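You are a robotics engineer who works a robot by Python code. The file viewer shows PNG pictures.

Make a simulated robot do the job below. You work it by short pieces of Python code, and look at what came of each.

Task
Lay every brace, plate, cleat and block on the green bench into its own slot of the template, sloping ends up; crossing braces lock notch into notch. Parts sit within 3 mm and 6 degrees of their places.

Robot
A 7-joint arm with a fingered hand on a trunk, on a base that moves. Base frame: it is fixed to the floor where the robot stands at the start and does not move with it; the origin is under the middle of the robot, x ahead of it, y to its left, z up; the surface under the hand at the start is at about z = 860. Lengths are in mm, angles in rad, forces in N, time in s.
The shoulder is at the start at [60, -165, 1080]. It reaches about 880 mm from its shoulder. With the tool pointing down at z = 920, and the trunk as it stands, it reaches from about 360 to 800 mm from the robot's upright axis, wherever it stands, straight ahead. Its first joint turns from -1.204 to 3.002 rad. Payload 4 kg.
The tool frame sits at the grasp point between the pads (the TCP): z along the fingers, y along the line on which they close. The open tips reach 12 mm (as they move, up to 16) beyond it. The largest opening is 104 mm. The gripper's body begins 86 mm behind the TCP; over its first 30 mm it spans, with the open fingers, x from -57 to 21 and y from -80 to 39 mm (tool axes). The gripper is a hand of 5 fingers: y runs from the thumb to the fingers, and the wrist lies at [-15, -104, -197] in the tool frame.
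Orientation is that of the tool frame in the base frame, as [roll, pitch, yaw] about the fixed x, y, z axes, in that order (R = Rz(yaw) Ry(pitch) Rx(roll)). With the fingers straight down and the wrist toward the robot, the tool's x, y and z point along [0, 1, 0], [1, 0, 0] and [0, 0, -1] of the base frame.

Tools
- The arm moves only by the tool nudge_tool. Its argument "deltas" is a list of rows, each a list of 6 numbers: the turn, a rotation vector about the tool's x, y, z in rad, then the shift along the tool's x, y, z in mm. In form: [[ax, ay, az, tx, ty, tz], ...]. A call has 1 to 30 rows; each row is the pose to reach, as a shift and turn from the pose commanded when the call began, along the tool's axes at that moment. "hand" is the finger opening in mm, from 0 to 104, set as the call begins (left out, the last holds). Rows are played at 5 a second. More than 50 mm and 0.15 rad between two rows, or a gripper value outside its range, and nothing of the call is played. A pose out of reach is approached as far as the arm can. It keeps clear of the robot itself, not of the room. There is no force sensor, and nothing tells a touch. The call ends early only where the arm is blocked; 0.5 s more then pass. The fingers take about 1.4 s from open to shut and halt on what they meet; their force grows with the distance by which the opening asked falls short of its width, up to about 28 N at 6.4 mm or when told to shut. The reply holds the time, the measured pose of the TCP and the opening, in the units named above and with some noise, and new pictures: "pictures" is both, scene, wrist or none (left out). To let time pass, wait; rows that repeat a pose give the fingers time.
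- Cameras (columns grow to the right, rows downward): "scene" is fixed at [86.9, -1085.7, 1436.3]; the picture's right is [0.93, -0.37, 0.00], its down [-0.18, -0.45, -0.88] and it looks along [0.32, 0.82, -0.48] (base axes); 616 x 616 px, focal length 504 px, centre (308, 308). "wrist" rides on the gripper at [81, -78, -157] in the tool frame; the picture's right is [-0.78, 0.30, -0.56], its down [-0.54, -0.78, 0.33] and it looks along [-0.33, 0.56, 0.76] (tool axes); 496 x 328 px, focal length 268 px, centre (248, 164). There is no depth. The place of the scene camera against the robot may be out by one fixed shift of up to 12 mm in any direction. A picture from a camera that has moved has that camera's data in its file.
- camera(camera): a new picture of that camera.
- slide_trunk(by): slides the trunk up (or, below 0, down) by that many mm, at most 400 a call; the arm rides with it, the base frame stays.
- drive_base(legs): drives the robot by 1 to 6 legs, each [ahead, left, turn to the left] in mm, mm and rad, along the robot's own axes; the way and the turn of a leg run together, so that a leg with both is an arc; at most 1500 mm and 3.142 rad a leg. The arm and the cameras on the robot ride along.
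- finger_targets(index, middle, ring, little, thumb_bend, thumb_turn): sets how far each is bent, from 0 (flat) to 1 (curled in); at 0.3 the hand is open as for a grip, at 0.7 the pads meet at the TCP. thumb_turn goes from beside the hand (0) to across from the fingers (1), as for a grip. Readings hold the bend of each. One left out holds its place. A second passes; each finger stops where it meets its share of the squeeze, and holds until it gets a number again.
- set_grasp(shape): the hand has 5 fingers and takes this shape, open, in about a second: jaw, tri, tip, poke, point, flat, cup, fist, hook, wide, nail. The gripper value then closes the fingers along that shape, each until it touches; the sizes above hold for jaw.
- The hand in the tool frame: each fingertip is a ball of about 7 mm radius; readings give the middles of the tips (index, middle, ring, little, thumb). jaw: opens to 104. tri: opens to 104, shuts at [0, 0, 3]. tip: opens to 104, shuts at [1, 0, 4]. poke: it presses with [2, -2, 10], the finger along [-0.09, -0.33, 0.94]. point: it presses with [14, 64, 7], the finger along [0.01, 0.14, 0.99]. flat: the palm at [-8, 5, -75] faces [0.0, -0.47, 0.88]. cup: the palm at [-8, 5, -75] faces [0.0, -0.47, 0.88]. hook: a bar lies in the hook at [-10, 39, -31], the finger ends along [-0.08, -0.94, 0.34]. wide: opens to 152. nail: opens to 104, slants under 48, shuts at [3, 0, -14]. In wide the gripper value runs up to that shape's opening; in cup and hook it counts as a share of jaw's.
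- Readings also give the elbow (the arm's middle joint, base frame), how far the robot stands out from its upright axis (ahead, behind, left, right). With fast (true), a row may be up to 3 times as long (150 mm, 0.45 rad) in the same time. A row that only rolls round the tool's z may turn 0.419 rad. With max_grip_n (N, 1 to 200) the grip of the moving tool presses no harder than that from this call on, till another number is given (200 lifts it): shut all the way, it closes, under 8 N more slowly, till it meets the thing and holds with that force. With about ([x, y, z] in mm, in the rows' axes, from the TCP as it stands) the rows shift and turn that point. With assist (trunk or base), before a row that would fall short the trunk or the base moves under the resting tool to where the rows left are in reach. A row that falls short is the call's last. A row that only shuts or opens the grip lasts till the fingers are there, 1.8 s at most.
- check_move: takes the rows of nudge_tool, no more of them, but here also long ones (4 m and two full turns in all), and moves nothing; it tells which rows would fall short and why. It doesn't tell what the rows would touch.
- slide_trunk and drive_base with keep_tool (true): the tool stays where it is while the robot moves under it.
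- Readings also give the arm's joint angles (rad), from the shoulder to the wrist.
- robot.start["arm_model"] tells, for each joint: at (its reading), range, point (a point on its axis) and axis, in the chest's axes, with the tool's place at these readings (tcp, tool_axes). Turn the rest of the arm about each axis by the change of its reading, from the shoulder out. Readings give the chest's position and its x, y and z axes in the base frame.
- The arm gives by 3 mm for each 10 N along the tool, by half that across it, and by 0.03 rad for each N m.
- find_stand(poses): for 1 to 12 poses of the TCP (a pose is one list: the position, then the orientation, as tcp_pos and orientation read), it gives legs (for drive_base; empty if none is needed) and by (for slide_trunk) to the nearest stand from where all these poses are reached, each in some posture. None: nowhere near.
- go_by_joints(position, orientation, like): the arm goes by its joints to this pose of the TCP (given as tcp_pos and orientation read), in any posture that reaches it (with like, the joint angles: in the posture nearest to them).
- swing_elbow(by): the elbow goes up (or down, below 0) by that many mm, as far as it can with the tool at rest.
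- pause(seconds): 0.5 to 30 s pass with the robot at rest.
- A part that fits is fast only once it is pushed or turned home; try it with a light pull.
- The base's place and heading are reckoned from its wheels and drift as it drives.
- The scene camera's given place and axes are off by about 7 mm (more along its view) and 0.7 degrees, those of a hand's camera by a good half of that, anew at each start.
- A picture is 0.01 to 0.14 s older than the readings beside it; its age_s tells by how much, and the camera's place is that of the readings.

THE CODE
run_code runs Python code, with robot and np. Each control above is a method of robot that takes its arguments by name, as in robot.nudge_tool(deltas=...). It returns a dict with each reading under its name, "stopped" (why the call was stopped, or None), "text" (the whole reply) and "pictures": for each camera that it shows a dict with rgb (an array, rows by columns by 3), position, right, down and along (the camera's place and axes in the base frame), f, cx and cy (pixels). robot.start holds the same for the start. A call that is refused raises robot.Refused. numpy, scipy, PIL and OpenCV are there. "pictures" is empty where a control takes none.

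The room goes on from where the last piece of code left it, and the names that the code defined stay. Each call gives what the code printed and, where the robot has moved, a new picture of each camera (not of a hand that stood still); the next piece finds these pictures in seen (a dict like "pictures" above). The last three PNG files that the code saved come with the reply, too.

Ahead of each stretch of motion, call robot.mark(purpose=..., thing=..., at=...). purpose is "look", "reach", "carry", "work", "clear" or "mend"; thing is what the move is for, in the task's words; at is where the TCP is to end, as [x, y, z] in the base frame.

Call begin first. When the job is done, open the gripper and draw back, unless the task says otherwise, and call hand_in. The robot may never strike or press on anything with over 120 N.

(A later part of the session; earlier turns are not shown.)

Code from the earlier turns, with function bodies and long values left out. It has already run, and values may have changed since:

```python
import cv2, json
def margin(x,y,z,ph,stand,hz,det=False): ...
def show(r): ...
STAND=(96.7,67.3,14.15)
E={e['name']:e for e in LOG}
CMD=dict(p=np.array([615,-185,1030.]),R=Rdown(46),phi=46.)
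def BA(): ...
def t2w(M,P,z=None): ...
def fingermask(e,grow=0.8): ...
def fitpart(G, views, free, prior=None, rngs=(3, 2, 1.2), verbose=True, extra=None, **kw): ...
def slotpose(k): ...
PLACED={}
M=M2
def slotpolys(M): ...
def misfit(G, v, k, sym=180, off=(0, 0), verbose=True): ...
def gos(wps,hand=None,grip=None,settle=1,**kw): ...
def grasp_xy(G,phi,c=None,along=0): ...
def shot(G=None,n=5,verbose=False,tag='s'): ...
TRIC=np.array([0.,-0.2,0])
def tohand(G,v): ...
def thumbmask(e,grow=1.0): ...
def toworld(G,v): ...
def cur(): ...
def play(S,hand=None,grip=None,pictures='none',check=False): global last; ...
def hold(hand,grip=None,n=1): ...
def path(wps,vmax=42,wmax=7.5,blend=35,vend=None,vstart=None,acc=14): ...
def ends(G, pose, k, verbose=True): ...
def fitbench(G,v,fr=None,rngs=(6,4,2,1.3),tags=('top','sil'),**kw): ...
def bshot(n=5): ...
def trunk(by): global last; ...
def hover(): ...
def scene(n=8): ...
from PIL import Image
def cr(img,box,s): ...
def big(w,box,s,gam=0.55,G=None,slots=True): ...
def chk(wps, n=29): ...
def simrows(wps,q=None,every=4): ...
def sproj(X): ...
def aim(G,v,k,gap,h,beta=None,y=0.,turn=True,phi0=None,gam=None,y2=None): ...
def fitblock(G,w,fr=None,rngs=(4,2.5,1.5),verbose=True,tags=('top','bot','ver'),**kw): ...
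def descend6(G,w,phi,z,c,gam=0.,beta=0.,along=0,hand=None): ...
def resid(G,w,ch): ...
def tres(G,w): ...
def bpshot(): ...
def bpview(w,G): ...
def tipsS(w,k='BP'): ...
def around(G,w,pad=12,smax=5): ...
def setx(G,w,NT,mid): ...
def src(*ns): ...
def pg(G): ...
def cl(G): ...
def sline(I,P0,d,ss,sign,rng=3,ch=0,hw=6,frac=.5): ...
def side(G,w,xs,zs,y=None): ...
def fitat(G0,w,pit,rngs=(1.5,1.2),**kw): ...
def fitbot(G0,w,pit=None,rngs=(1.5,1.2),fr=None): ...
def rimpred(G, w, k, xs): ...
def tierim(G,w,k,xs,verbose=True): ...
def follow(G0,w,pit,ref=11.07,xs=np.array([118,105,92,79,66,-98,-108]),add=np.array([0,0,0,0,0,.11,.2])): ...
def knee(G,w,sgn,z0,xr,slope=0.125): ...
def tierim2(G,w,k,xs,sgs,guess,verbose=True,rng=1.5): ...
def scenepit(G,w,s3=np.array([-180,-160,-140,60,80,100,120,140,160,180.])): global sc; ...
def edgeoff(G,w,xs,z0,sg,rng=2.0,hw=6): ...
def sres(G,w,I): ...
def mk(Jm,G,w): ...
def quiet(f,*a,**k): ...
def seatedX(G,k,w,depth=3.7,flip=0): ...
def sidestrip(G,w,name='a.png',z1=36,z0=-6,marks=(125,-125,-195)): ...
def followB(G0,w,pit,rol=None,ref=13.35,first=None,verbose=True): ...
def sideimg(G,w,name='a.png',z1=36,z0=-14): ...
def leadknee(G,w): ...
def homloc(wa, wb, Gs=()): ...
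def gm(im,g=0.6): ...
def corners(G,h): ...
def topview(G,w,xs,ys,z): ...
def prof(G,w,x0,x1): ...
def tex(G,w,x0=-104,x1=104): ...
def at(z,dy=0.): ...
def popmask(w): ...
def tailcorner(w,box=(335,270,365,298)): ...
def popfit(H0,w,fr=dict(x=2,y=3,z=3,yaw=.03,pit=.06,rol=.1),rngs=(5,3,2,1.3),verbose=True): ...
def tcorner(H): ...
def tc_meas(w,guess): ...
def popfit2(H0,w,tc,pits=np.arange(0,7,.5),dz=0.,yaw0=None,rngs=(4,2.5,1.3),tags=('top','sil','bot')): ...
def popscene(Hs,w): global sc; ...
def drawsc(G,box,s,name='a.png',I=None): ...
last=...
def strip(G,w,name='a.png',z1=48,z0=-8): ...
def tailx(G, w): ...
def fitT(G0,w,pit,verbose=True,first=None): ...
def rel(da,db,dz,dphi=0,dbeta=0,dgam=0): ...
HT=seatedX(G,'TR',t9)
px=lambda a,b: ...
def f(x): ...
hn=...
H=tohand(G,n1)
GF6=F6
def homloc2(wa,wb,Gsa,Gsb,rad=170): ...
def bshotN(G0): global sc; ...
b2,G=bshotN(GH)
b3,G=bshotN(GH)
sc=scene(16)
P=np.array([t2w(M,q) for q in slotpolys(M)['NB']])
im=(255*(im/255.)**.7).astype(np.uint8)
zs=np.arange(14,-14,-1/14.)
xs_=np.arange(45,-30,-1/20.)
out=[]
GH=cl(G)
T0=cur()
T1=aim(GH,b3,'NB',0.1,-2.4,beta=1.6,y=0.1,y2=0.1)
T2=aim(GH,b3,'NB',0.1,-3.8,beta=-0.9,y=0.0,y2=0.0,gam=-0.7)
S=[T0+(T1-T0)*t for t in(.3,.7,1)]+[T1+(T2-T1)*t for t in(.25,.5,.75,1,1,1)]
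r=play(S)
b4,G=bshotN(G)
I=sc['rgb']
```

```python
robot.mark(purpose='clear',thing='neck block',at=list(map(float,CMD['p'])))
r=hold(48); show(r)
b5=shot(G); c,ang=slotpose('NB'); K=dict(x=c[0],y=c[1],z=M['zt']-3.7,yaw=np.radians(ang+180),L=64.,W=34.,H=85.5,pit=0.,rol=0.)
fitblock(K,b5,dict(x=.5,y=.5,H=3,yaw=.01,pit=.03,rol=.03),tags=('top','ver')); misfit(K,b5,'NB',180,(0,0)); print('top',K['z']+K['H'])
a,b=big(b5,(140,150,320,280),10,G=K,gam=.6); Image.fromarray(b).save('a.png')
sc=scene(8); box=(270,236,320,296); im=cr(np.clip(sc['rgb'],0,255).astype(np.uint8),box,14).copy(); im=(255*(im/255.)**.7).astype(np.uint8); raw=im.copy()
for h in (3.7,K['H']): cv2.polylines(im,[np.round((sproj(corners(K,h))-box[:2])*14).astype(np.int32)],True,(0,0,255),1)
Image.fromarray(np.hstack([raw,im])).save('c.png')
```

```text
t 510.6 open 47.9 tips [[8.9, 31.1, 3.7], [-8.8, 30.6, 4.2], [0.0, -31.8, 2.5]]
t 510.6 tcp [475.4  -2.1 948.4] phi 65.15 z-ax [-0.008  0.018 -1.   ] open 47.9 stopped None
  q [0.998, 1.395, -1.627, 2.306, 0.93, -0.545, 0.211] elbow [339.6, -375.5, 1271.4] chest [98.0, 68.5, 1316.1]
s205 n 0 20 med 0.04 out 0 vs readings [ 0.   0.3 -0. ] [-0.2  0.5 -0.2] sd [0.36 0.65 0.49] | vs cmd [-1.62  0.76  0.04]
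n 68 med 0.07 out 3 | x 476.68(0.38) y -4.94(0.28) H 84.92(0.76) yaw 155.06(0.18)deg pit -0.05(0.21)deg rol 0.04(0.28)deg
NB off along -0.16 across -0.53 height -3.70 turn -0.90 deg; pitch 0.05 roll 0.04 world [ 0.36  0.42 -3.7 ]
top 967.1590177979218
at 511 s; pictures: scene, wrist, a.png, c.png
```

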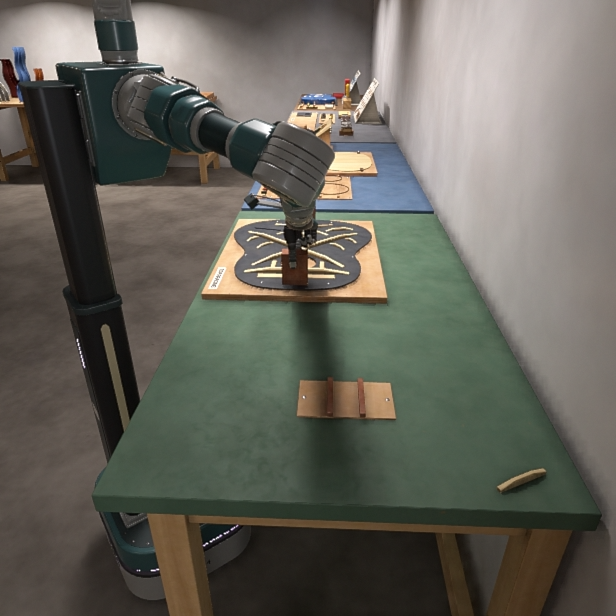

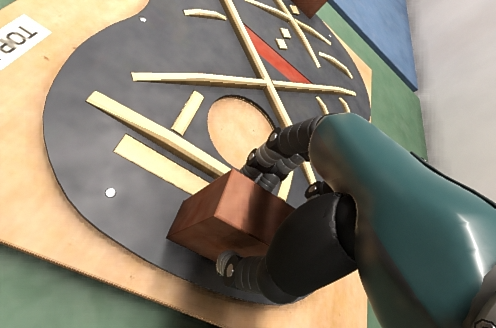

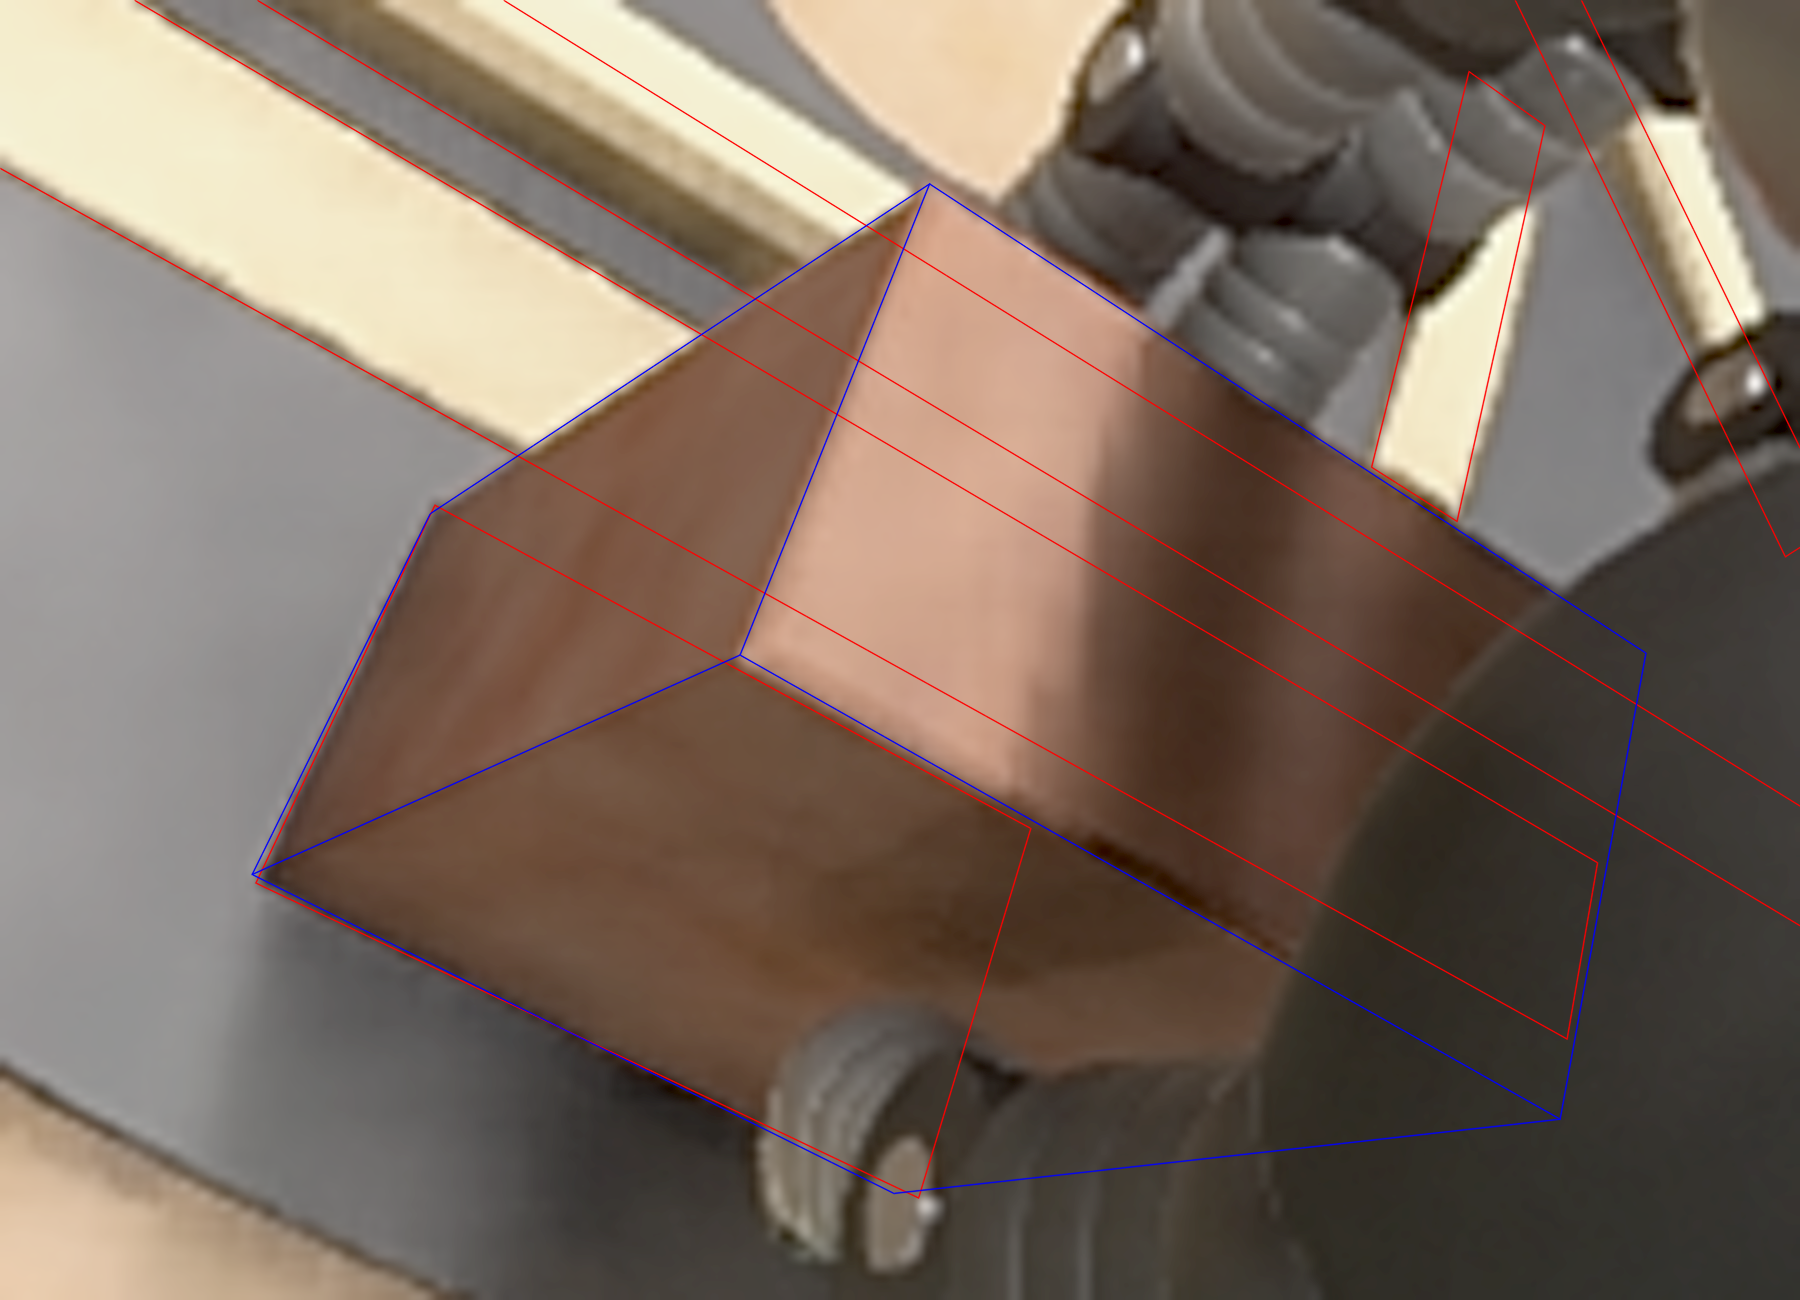

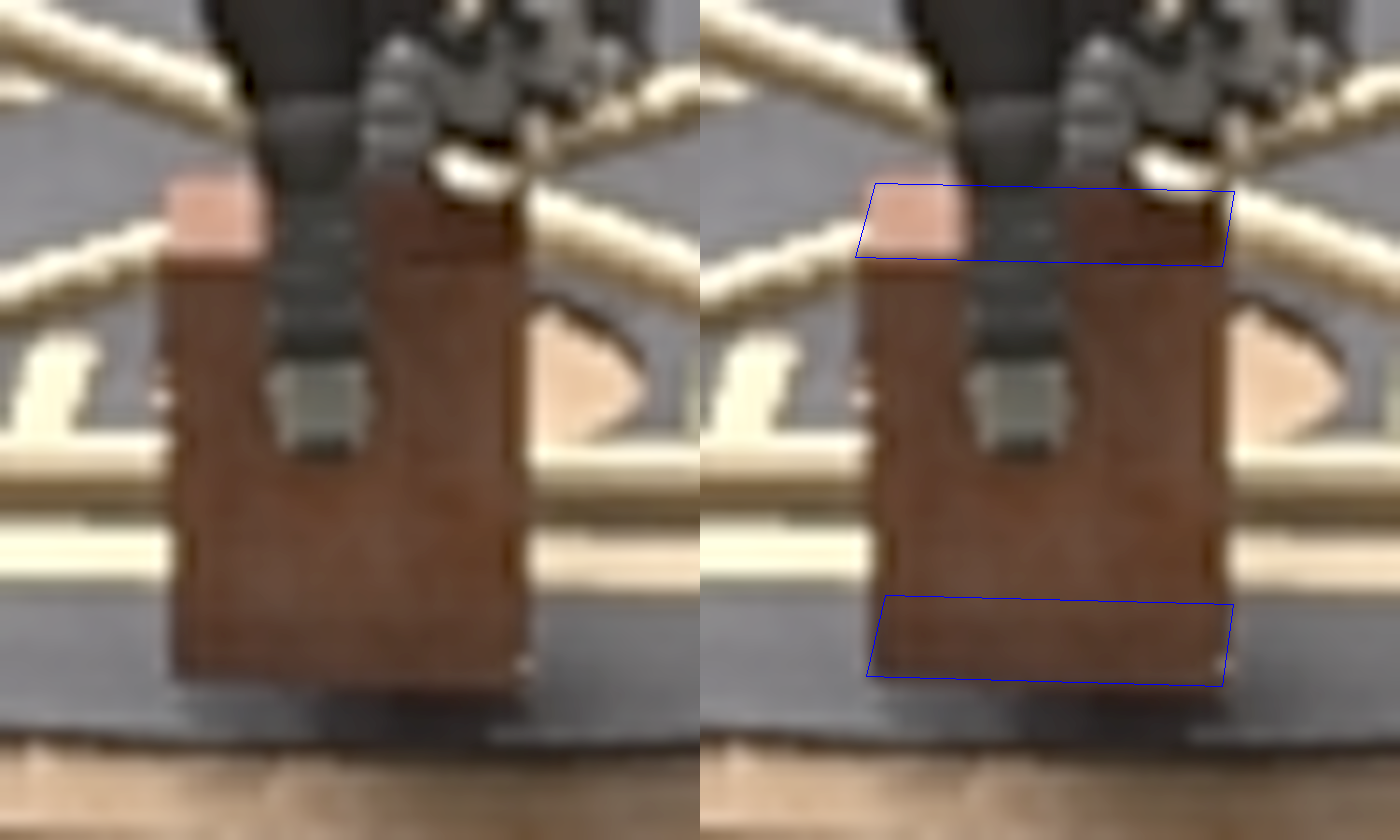

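```python
PLACED['NB']=K
print(E[b5].keys())
for k in ('FR1','FR2','FR3','FL1','FL2','SHR','SHL','T1','T2'): print(k,pg(PLACED[k]))
print(slotpose('FL3'), [np.round(np.linalg.norm(slotpolys(M)['FL3'][i]-slotpolys(M)['FL3'][i+1]),2) for i in(0,1)])
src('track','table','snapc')
cs={k:slotpose(k)[0] for k in('FR1','FR2','FR3','FL1','FL2','SHR','SHL','T1','T2')}
for v_,e in E.items():
    if 'cmd' in e and 'pose' in e:
        p=e['pose'][0]; k=min(cs,key=lambda k:np.linalg.norm(cs[k][:2]-p[:2]))
        if np.linalg.norm(cs[k][:2]-p[:2])<10 and k in('FR3','FL2','FL1','SHL','T2'): print(v_,k,np.round(p,1),end=' | ')
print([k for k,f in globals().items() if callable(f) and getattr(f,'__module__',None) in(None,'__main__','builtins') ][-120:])
```

```text
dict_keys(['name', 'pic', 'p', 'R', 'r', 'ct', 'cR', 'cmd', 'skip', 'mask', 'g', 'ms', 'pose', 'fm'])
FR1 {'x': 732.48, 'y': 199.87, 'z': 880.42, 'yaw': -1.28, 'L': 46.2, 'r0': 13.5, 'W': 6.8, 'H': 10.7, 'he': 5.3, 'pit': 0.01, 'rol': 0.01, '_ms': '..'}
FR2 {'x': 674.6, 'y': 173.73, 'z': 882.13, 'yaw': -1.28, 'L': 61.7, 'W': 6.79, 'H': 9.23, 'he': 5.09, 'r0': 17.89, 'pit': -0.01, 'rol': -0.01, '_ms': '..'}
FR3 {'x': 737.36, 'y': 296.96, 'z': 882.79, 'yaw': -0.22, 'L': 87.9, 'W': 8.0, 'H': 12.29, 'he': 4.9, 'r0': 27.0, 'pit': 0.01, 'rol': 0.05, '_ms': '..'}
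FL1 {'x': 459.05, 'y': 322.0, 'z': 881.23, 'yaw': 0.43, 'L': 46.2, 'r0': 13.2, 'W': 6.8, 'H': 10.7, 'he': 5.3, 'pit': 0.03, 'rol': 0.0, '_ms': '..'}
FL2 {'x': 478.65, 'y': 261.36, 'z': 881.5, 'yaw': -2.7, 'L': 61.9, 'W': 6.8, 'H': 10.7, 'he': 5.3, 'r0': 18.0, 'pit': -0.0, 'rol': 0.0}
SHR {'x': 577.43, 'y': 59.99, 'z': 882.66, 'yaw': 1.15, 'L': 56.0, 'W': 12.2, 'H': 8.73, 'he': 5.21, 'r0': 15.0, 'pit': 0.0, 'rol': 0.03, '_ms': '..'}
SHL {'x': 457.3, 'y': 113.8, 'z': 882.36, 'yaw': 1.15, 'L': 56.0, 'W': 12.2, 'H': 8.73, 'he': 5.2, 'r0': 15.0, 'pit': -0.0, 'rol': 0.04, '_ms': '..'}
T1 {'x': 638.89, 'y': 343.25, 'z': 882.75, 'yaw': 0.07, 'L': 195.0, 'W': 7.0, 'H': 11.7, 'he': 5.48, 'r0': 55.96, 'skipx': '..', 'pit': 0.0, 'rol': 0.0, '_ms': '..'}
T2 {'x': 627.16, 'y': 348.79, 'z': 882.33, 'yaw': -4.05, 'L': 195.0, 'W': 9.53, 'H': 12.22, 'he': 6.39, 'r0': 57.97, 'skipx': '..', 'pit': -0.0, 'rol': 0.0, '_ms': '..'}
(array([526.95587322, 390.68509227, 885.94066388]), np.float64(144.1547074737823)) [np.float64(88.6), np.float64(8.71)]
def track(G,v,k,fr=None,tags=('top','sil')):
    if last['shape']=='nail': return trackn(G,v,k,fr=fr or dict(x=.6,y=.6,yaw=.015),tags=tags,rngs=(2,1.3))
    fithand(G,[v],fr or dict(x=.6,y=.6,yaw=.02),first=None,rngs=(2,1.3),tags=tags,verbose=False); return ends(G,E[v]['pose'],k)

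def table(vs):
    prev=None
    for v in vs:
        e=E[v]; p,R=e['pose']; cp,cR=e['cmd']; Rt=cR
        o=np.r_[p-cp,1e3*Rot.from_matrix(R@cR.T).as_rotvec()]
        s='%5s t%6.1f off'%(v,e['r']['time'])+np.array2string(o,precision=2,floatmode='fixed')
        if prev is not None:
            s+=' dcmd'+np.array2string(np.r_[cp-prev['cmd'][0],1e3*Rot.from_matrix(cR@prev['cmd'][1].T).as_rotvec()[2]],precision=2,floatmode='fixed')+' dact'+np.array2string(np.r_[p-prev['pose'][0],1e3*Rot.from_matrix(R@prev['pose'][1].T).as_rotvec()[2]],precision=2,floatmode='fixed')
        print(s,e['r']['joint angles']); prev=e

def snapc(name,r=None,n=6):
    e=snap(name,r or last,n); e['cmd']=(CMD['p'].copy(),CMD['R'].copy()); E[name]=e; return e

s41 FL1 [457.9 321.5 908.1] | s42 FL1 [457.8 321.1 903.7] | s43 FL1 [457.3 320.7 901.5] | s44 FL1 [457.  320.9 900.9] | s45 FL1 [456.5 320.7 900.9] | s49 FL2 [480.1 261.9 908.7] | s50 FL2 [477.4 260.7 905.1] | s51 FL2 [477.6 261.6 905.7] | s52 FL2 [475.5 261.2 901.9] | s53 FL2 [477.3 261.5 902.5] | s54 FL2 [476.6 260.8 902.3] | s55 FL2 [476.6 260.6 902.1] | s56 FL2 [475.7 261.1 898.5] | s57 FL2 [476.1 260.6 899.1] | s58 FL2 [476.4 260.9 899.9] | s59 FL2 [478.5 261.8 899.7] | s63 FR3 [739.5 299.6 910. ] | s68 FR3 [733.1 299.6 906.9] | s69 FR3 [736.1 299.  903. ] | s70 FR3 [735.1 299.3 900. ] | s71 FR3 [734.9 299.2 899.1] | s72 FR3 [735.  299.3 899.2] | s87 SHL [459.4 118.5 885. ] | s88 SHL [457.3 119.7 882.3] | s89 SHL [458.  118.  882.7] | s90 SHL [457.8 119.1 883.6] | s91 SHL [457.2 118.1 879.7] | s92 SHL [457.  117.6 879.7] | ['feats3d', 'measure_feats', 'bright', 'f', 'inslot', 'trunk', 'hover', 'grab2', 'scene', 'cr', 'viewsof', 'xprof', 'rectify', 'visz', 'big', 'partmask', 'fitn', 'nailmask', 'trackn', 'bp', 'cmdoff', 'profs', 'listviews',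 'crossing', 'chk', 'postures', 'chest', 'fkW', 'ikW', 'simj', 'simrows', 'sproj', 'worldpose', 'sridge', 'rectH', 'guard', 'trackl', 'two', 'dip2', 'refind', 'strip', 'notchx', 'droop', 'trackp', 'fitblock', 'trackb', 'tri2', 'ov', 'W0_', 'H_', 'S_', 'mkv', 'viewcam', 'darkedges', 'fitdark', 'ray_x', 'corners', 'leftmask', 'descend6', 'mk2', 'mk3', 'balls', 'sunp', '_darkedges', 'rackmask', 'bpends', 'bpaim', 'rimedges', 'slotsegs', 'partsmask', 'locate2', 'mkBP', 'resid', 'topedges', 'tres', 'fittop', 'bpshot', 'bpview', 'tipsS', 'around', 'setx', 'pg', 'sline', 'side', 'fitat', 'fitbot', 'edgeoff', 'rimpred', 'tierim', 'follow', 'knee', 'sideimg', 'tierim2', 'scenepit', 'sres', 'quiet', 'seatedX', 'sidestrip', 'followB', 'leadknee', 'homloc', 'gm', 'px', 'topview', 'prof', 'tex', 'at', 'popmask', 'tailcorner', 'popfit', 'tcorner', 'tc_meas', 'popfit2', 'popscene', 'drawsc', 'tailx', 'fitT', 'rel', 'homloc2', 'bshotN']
at 511 s; pictures: none, as the robot has not moved
```

```python
for v_ in E:
    e=E[v_]
    if 'r' in e and 'cmd' in e and E['s59']['r']['time']<=e['r']['time']<=E['s72']['r']['time']:
        r_=e['r']; print(v_,r_['time'],r_.get('shape'),r_['opening'],np.round(e['pose'][0],1) if 'pose' in e else '',np.round(e['cmd'][0],1),np.round(e['cmd'][1][:,2],3),[r_['fingertips'][i] for i in(0,1,4)], r_.get('max_grip_n'))
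print(E['s69']['r']['text'])
ims=[cr(np.clip(E[v_]['pic']['rgb'],0,255).astype(np.uint8),(130,120,330,280),3) for v_ in('s63','s68','s69','s70','s71','s72')]
Image.fromarray(np.vstack([np.hstack(ims[:3]),np.hstack(ims[3:])])).save('a.png')
ph=np.degrees(GF6['yaw'])-90
for hz in (1150,1170,1190,1210,1230,1250):
    print(hz,[np.round(margin(GF6['x'],GF6['y'],z,ph,STAND,hz),2) for z in(853,872,920)],[np.round(margin(527,391,z,54,STAND,hz),2) for z in(898,920)])
```

```text
s59 161.2 tri 0.0 [478.5 261.8 899.7] [478.8 261.1 898.3] [ 0.  0. -1.] [[7.9, 7.7, 4.3], [-8.4, 6.7, 3.7], [-0.8, -5.9, 2.5]] None
h60 166.9 tri 23.9 [ 618.  -332.1  903.6] [ 619.1 -333.1  902. ] [ 0.  0. -1.] [[7.6, 18.1, 3.8], [-9.2, 18.8, 4.6], [-0.7, -18.9, 2.8]] None
g61 168.3 tri 23.9 [ 619.1 -329.7  873.2] [ 619.3 -332.5  872.2] [ 0.  0. -1.] [[7.6, 18.1, 3.8], [-9.2, 18.8, 4.6], [-0.7, -18.9, 2.8]] None
g62 170.4 tri 5.2 [ 619.1 -329.8  873.2] [ 619.3 -332.5  872.2] [ 0.  0. -1.] [[9.5, 9.5, 3.7], [-9.0, 7.7, 4.4], [-0.1, -11.3, 3.1]] None
s63 174.9 tri 0.1 [739.5 299.6 910. ] [739.2 297.3 907.9] [ 0.086 -0.013 -0.996] [[8.3, 3.2, 4.6], [-9.1, 3.3, 4.3], [0.0, -6.4, 3.3]] None
h64 187.4 tri 19.6 [ 622.  -301.4  895.4] [ 621.3 -303.5  896. ] [ 0.  0. -1.] [[9.8, 16.1, 4.1], [-10.3, 16.4, 4.4], [0.0, -16.4, 2.7]] None
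g65 188.4 tri 19.4 [ 620.2 -304.2  871.4] [ 621.1 -306.3  871. ] [ 0.  0. -1.] [[9.8, 16.1, 4.1], [-10.3, 16.4, 4.4], [0.0, -16.4, 2.7]] None
g66 190.6 tri 2.7 [ 619.8 -304.4  871.8] [ 621.1 -306.3  871. ] [ 0.  0. -1.] [[8.9, 8.1, 3.5], [-9.1, 6.7, 4.1], [-0.2, -11.0, 3.1]] None
g67 191.5 tri 2.6 [ 619.7 -305.   882.6] [ 621.1 -306.3  883. ] [ 0.  0. -1.] [[8.9, 8.1, 3.5], [-9.1, 6.7, 4.1], [-0.2, -11.0, 3.1]] None
s68 195.8 tri 2.6 [733.1 299.6 906.9] [735.  297.7 904.8] [ 0.103 -0.017 -0.995] [[9.8, 7.3, 4.0], [-9.1, 6.7, 4.1], [-0.2, -11.0, 3.1]] None
s69 196.9 tri 2.6 [736.1 299.  903. ] [737.4 297.4 901.5] [ 0.103 -0.019 -0.995] [[9.8, 7.3, 4.0], [-9.1, 6.7, 4.1], [-0.2, -11.0, 3.1]] None
s70 197.8 tri 2.7 [735.1 299.3 900. ] [736.2 297.9 898.4] [ 0.103 -0.019 -0.995] [[8.6, 7.5, 4.2], [-9.1, 6.7, 4.1], [-0.2, -11.0, 3.1]] None
s71 198.5 tri 3.3 [734.9 299.2 899.1] [736.2 298.4 898.4] [ 0.103 -0.019 -0.995] [[8.6, 7.5, 4.2], [-9.1, 6.7, 4.1], [-0.2, -11.0, 3.1]] None
s72 200.0 tri 15.3 [735.  299.3 899.2] [736.2 298.4 898.4] [ 0.103 -0.019 -0.995] [[9.2, 14.6, 3.8], [-9.2, 15.3, 4.2], [-0.5, -17.5, 3.2]] None
time: 196.9
tcp_pos: [735.5, 298.3, 904.0]
orientation: [3.14, 0.1, 2.962]
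opening: 2.6
shape: tri
bend: [0.7, 0.7, 1.0, 1.0, 0.68, 1.0]
fingertips: [[9.8, 7.3, 4.0], [-9.1, 6.7, 4.1], [-25.8, -4.1, -64.9], [-37.5, -5.5, -71.1], [-0.2, -11.0, 3.1]]
joint angles: [1.414, 0.188, -1.936, 0.915, 2.016, -0.555, -0.675]
elbow: [526.0, -38.8, 1225.8]
joints allow a turn about the tool's z of: [0.175, -0.524]
trunk travel left (down, up): [-783.0, 127.0]
robot x, y, heading: [96.0, 71.7, 0.245]
stands out: [735.0, 240.0, 240.0, 291.0]
chest position: [99.9, 72.2, 1287.3]
chest axes: [[0.9697, 0.2442, -0.0035], [-0.2442, 0.9697, 0.0013], [0.0038, -0.0004, 1.0]]
1150 [np.float64(0.43), np.float64(0.47), np.float64(0.53)] [np.float64(0.54), np.float64(0.54)]
1170 [np.float64(0.36), np.float64(0.42), np.float64(0.51)] [np.float64(0.54), np.float64(0.54)]
1190 [np.float64(0.25), np.float64(0.35), np.float64(0.49)] [np.float64(0.54), np.float64(0.54)]
1210 [np.int64(-1), np.float64(0.24), np.float64(0.44)] [np.float64(0.53), np.float64(0.54)]
1230 [np.int64(-1), np.int64(-1), np.float64(0.39)] [np.float64(0.53), np.float64(0.54)]
1250 [np.int64(-1), np.int64(-1), np.float64(0.3)] [np.float64(0.53), np.float64(0.53)]
at 511 s; pictures: a.png
```

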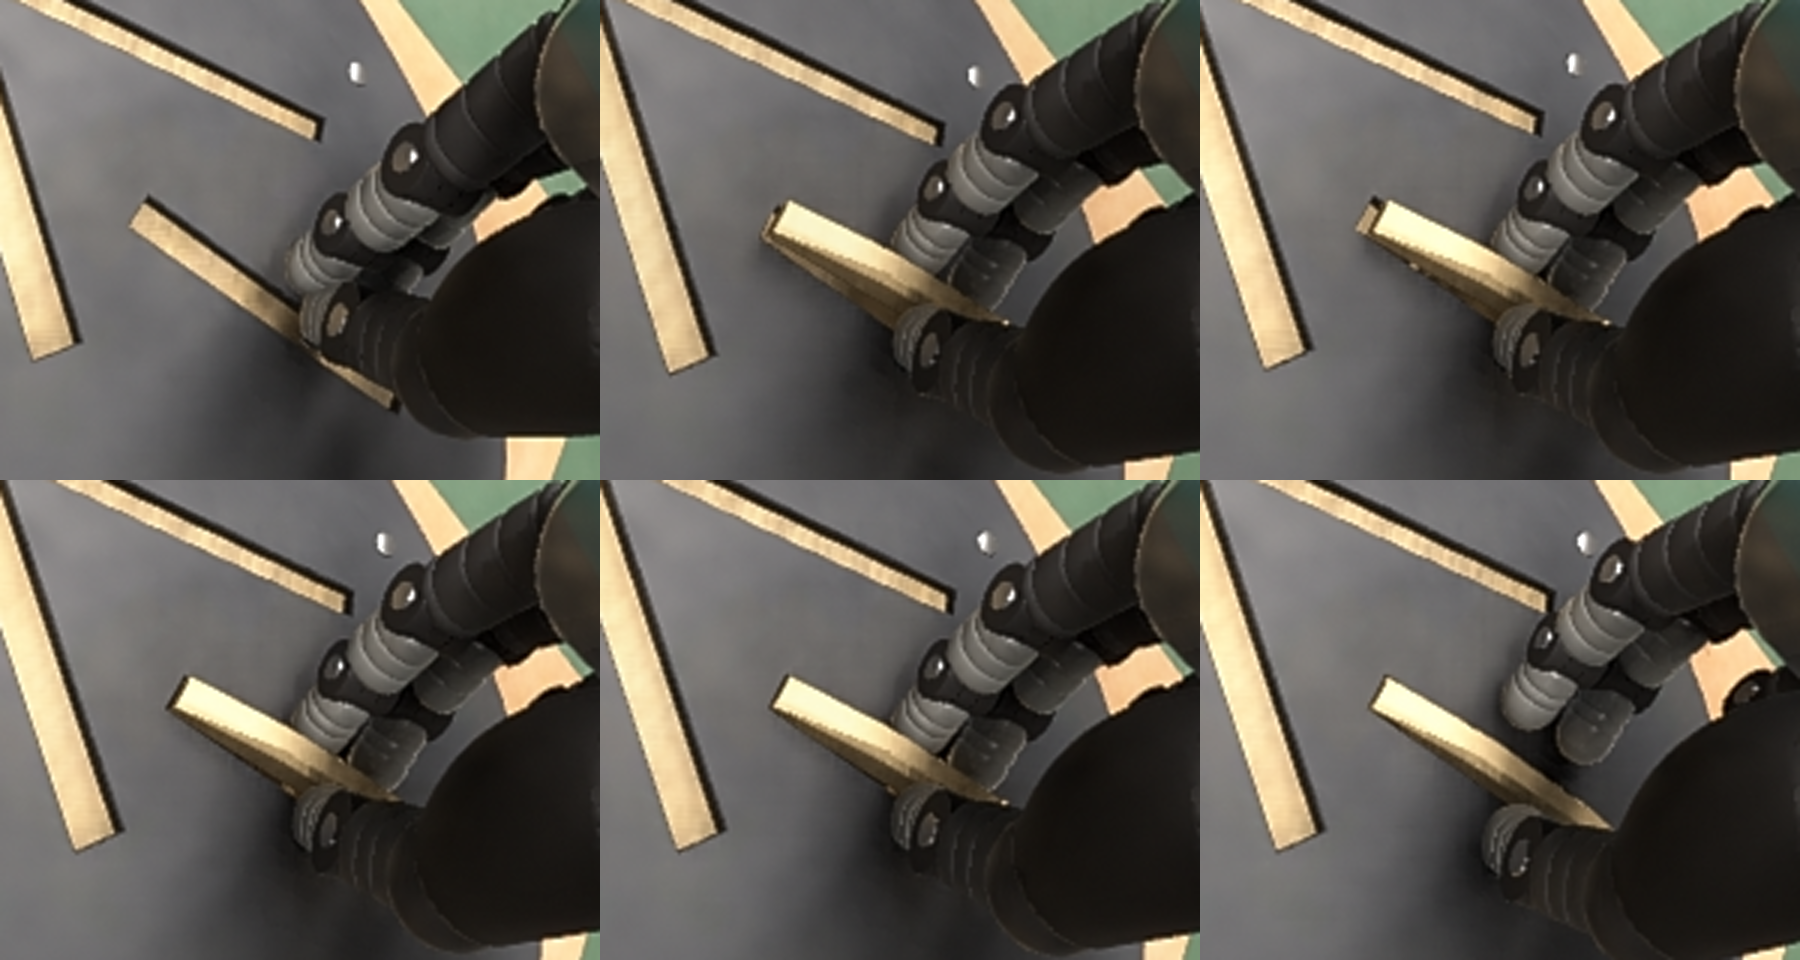

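```python
import linecache
ks=[k for k in linecache.cache if str(k).startswith('code')]
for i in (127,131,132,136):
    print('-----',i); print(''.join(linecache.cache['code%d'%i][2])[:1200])
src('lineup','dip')
print(HT if not isinstance(HT,dict) or 'L' not in HT else 'HT overwritten')
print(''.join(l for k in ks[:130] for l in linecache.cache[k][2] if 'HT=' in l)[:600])
c0=cur(); ph=np.degrees(GF6['yaw'])-90; gq=grasp_xy(GF6,ph,TRIC)
w1=[(c0[0],c0[1],1000,c0[3],0,0),(560,-170,1010,35,0,0),(600,-430,1025,-40,0,0),(gq[0],gq[1],1035,ph,0,0)]
chk(w1); simrows(w1,every=3)
```

```text
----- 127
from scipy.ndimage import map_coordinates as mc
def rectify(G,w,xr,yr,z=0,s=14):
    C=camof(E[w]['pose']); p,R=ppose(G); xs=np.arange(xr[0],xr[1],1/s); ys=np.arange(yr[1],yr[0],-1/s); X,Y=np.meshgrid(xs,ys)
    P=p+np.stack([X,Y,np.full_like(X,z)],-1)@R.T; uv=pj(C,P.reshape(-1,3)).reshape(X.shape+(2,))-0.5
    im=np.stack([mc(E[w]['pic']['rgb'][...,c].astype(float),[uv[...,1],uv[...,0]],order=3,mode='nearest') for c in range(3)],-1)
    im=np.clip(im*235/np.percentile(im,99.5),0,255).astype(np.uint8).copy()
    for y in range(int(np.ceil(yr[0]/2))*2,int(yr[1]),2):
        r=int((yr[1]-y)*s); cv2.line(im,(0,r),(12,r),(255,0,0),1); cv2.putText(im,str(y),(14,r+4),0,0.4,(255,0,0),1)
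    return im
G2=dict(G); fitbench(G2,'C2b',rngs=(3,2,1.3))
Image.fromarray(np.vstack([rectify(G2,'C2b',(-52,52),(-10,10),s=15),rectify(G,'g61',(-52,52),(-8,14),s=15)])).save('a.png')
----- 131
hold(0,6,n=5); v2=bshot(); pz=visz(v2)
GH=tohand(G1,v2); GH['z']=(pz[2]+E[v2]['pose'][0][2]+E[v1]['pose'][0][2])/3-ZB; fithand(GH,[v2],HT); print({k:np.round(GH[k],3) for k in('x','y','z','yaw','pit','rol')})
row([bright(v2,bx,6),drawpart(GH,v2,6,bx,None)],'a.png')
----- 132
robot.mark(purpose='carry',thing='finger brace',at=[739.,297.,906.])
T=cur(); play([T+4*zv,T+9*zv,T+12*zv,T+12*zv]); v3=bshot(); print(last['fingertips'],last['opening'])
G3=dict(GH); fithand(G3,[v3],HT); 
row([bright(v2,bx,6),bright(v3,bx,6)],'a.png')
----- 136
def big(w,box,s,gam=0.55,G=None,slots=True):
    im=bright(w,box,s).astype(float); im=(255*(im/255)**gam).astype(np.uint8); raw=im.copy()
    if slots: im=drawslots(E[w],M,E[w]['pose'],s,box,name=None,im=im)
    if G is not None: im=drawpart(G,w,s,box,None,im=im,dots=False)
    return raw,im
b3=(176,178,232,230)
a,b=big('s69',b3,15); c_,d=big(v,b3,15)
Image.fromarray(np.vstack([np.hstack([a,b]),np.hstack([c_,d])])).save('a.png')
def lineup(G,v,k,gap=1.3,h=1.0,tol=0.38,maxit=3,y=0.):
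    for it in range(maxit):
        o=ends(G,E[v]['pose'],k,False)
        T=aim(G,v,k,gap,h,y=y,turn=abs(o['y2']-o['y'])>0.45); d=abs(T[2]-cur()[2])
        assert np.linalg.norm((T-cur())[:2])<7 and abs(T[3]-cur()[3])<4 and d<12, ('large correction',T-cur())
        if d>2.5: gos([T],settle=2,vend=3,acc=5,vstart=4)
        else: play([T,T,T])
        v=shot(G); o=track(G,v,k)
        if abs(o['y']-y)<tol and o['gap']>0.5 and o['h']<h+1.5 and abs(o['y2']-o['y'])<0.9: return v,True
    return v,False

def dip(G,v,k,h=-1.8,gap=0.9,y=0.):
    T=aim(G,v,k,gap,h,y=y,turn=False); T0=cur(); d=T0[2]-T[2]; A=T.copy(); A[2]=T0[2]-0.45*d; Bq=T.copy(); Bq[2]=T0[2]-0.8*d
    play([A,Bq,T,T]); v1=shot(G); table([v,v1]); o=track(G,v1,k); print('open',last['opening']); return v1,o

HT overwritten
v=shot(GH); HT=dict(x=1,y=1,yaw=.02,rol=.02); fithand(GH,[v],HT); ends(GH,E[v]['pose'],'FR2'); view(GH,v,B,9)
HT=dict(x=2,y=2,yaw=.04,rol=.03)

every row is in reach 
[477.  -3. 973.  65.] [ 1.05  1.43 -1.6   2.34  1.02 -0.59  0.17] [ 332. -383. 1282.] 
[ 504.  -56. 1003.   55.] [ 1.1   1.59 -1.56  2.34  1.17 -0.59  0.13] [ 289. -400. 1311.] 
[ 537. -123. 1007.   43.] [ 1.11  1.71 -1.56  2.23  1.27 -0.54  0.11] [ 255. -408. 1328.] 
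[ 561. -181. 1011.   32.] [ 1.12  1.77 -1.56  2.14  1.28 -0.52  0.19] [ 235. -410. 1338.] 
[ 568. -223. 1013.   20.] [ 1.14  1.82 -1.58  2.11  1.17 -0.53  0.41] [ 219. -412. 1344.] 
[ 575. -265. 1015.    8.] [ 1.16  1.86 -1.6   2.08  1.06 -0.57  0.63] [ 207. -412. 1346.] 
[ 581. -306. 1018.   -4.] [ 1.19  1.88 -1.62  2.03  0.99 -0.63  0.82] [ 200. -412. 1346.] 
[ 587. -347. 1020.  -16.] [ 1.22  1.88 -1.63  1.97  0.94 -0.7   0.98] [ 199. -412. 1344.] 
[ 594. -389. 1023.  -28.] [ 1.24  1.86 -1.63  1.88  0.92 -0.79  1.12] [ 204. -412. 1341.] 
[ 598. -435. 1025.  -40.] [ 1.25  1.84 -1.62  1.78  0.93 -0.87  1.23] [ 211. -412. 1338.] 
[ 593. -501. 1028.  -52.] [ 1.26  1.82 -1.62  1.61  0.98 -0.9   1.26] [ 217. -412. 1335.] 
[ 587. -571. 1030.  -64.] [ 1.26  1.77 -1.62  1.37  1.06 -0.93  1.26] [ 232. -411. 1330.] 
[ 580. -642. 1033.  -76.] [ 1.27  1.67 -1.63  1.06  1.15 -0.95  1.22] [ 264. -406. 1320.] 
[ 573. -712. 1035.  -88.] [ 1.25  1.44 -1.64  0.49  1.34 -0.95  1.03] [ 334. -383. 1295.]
at 511 s; pictures: scene, wrist
```

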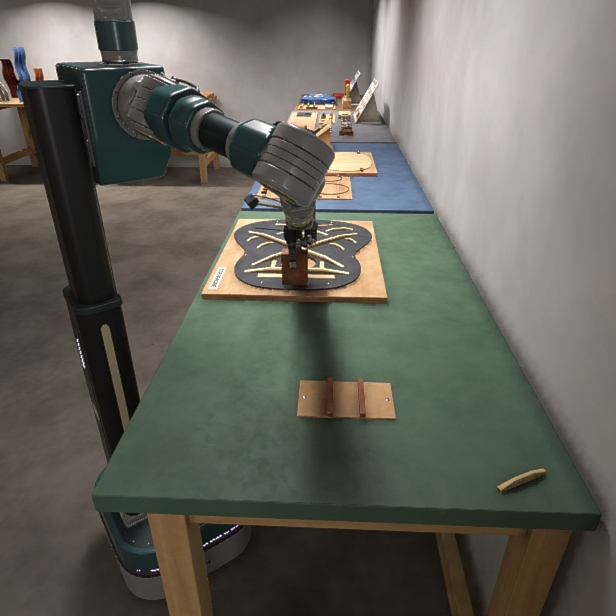

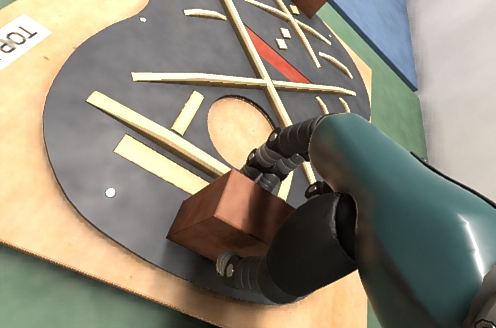

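```python
ph=np.degrees(GF6['yaw'])-90+1.5; gq=grasp_xy(GF6,ph,TRIC)
w1=[(c0[0],c0[1],1008,c0[3],0,0),(565,-170,1020,35,0,0),(600,-430,1035,-40,0,0),(gq[0],gq[1],1045,ph,0,0)]
S=path(w1,blend=45,vstart=8,vmax=44); print(len(S)); print(np.round(S[:5],1))
if chk(w1):
    robot.mark(purpose='reach',thing='finger brace',at=[float(gq[0]),float(gq[1]),872.])
    r=gos(w1,settle=0,blend=45,vstart=8,vmax=44)
    if not r['stopped']:
        trunk(-143); hf=hover(); G=cl(GF6); fitbench(G,hf,rngs=(6,4,2,1.3)); print(pg(G))
        a,b=big(hf,(140,160,310,290),10,G=G,gam=.8,slots=False); Image.fromarray(b).save('a.png')
```

```text
25
[[ 477.4   -3.   962.3   64.9   -0.7   -0.5]
 [ 478.3   -4.8  989.2   64.6   -0.3   -0.2]
 [ 492.9  -32.7 1009.5   59.6   -0.    -0. ]
 [ 512.5  -70.  1012.8   52.9    0.     0. ]
 [ 532.2 -107.5 1015.5   46.2    0.     0. ]]
every row is in reach 
t 516.7 tcp [ 575.6 -713.3 1045.5] phi -86.16 z-ax [ 0.    -0.004 -1.   ] open 47.9 stopped None
  q [1.288, 1.497, -1.602, 0.597, 1.253, -0.981, 1.054] elbow [319.1, -391.9, 1301.1] chest [96.7, 66.6, 1315.1]
t 520.0 tcp [ 575.3 -711.8  902.5] phi -86.28 z-ax [ 0.    -0.004 -1.   ] open 47.9 stopped None
  q [0.988, 1.491, -1.234, 0.593, 1.189, -0.998, 1.045] elbow [315.3, -391.2, 1154.4] chest [96.8, 66.5, 1175.0]
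offset [ 1.  -0.2  0.7]
n 26 med 0.08 out 0 | x 572.68(0.15) y -711.96(0.04) yaw 2.13(0.09)deg
{'x': 572.68, 'y': -711.96, 'z': 860.4, 'yaw': 0.04, 'L': 87.9, 'W': 8.0, 'H': 11.84, 'he': 5.09, 'r0': 25.55, '_ms': '..'}
at 520 s; pictures: scene, wrist, a.png
```

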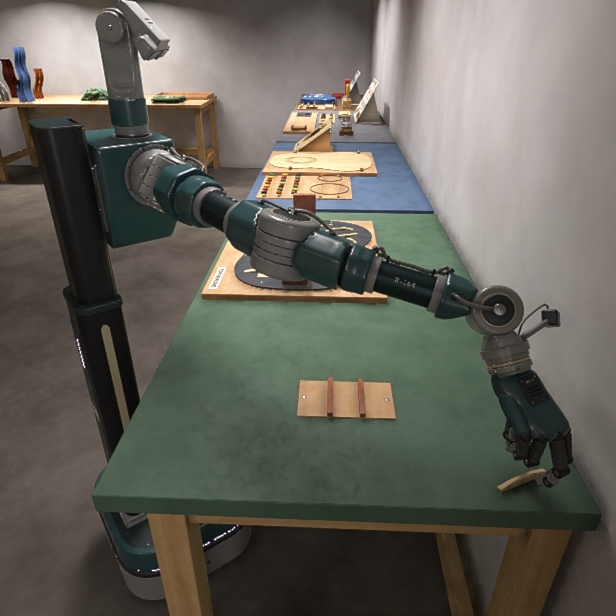

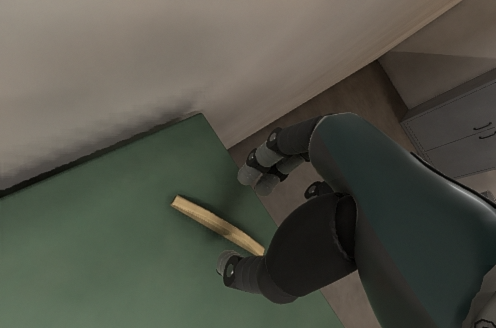

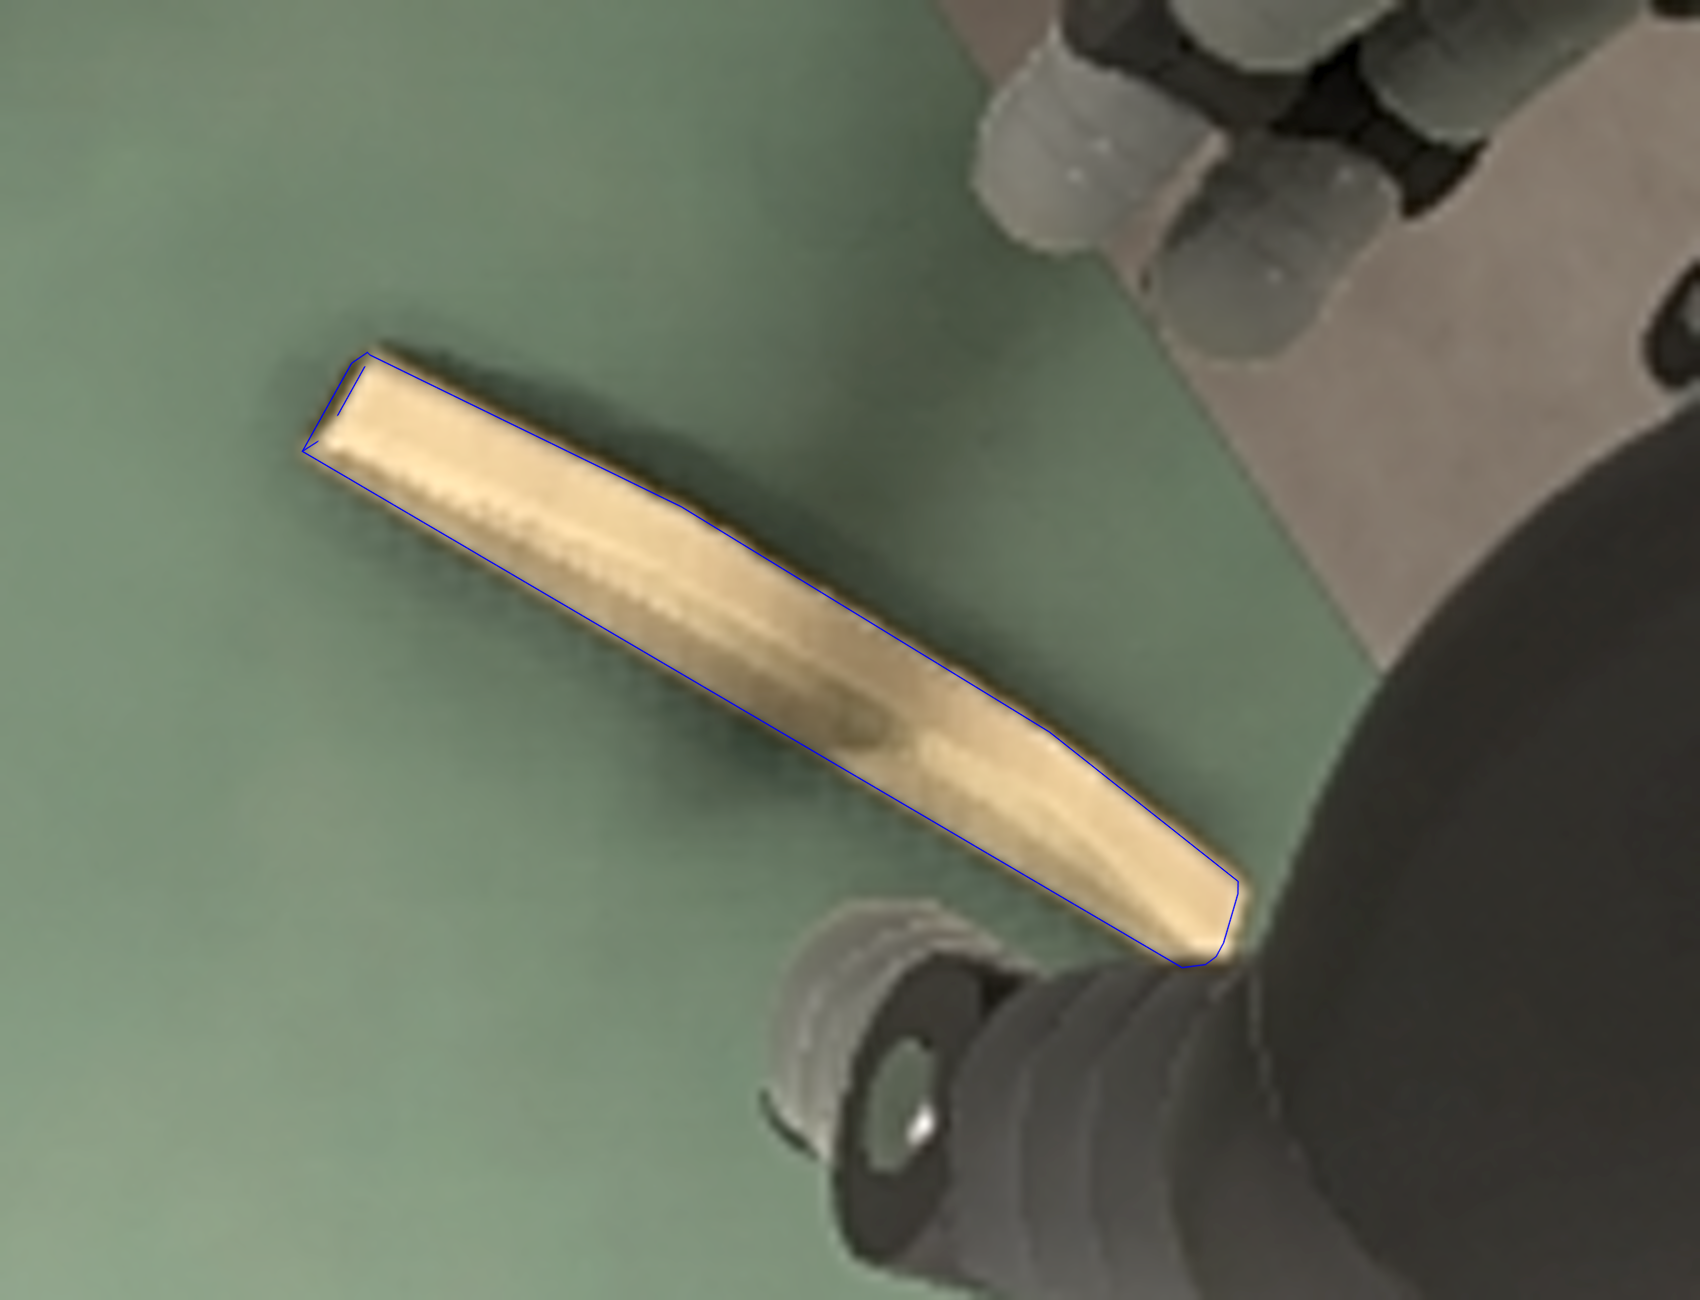

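```python
GF6=G; K=cl(G); fitpart(K,[hn,hf],dict(x=3,y=3,z=3,yaw=.03),rngs=(2,1.3),chunk=4,thr=6,tags=('top','sil'))
K=cl(G); fitbench(K,hf,dict(x=3,y=3,z=5,yaw=.03),rngs=(1.3,))
ph=np.degrees(GF6['yaw'])-90+1.5
c=np.array([0.3,-1.3,0]); gq=grasp_xy(GF6,ph,c)
chk([(gq[0],gq[1],871,ph,0,-1.5)])
robot.mark(purpose='reach',thing='finger brace',at=[float(gq[0]),float(gq[1]),872.])
r=descend6(GF6,hf,ph,873.2-0.7,c,gam=-1.5,hand=20)
f1=bshot(n=8); print(np.round(E[f1]['pose'][0],2),np.round(E[f1]['pose'][0]-CMD['p'],2),last['fingertips'])
G=cl(GF6); fitbench(G,f1,rngs=(3,2,1.3)); H=tohand(G,f1); print(pg(H),np.degrees(H['yaw']))
K=cl(G); fitpart(K,[hf,f1],dict(x=3,y=3,z=3,yaw=.03),rngs=(2,1.3),chunk=4,thr=6,tags=('top','sil'),mask=thumbmask(E[f1])&fingermask(E[f1]))
a,b=big(f1,(160,160,290,280),12,G=G,gam=.7,slots=False); Image.fromarray(b).save('a.png')
```

```text
n 44 med 0.07 out 0 | x 572.58(0.17) y -712.37(0.19) z 859.51(0.38) yaw 2.18(0.09)deg
n 26 med 0.08 out 0 | x 572.41(0.54) y -712.61(1.28) z 858.96(2.82) yaw 2.19(0.15)deg
Traceback (most recent call last):
  File "code398", line 5, in <module>
    chk([(gq[0],gq[1],871,ph,0,-1.5)])
    ~~~^^^^^^^^^^^^^^^^^^^^^^^^^^^^^^^
  File "code171", line 4, in chk
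    t=robot.check_move(deltas=mkrows([(s[:3],Rt(*s[3:])) for s in S]))['text'].split('fingertips')[0]
      ~~~~~~~~~~~~~~~~^^^^^^^^^^^^^^^^^^^^^^^^^^^^^^^^^^^^^^^^^^^^^^^^
Refused: the rows must be a list of 1 to 30 entries
at 520 s; pictures: none, as the robot has not moved
```

```python
play([(gq[0],gq[1],885,ph,0,-1.5),(gq[0],gq[1],870.5,ph,0,-1.5)],check=True)
robot.mark(purpose='reach',thing='finger brace',at=[float(gq[0]),float(gq[1]),872.])
r=descend6(GF6,hf,ph,872.8-0.7,c,gam=-1.5,hand=20)
f1=bshot(n=8); print(np.round(E[f1]['pose'][0],2),np.round(E[f1]['pose'][0]-CMD['p'],2),last['fingertips'])
G=cl(GF6); fitbench(G,f1,rngs=(3,2,1.3)); H=tohand(G,f1); print(pg(H),np.degrees(H['yaw']))
K=cl(G); fitpart(K,[hf,f1],dict(x=3,y=3,z=3,yaw=.03),rngs=(2,1.3),chunk=4,thr=6,tags=('top','sil'),mask=thumbmask(E[f1])&fingermask(E[f1]))
a,b=big(f1,(160,160,290,280),12,G=G,gam=.7,slots=False); Image.fromarray(b).save('a.png')
```

```text
every row is in reach
fingertips at the last pose, as now bent (base frame): [[585.0, -745.0, 868.0], [567.0, -746.0, 868.0], [549.0, -708.0, 927.0], [537.0, -706.0, 933.0], [572.0, -683.0, 867.0]]
t 521.7 tcp [ 572.9 -713.3  872.9] phi -86.27 z-ax [ 0.001 -0.027 -1.   ] open 21.7 stopped None
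  q [0.902, 1.464, -1.265, 0.574, 1.23, -0.918, 1.096] elbow [318.1, -387.8, 1146.6] chest [96.8, 66.5, 1175.3]
[ 572.12 -713.35  873.01] [ 0.7  -0.28  0.91] [[8.5, 17.0, 2.2], [-8.4, 17.5, 4.3], [-25.4, -6.8, -54.5], [-36.1, -7.9, -61.1], [0.1, -18.1, 3.1]]
n 23 med 0.10 out 0 | x 572.08(0.13) y -711.14(0.05) yaw 2.09(0.13)deg
{'x': 0.11, 'y': -2.55, 'z': 12.54, 'yaw': -0.03, 'L': 87.9, 'W': 8.0, 'H': 11.84, 'he': 5.09, 'r0': 25.55, 'hand': 1.0, 'pit': -0.0, 'rol': 0.03} -1.6315057793593566
n 41 med 0.14 out 2 | x 570.40(0.19) y -715.64(0.33) z 852.23(0.64) yaw 2.34(0.12)deg
at 522 s; pictures: scene, wrist, a.png
```

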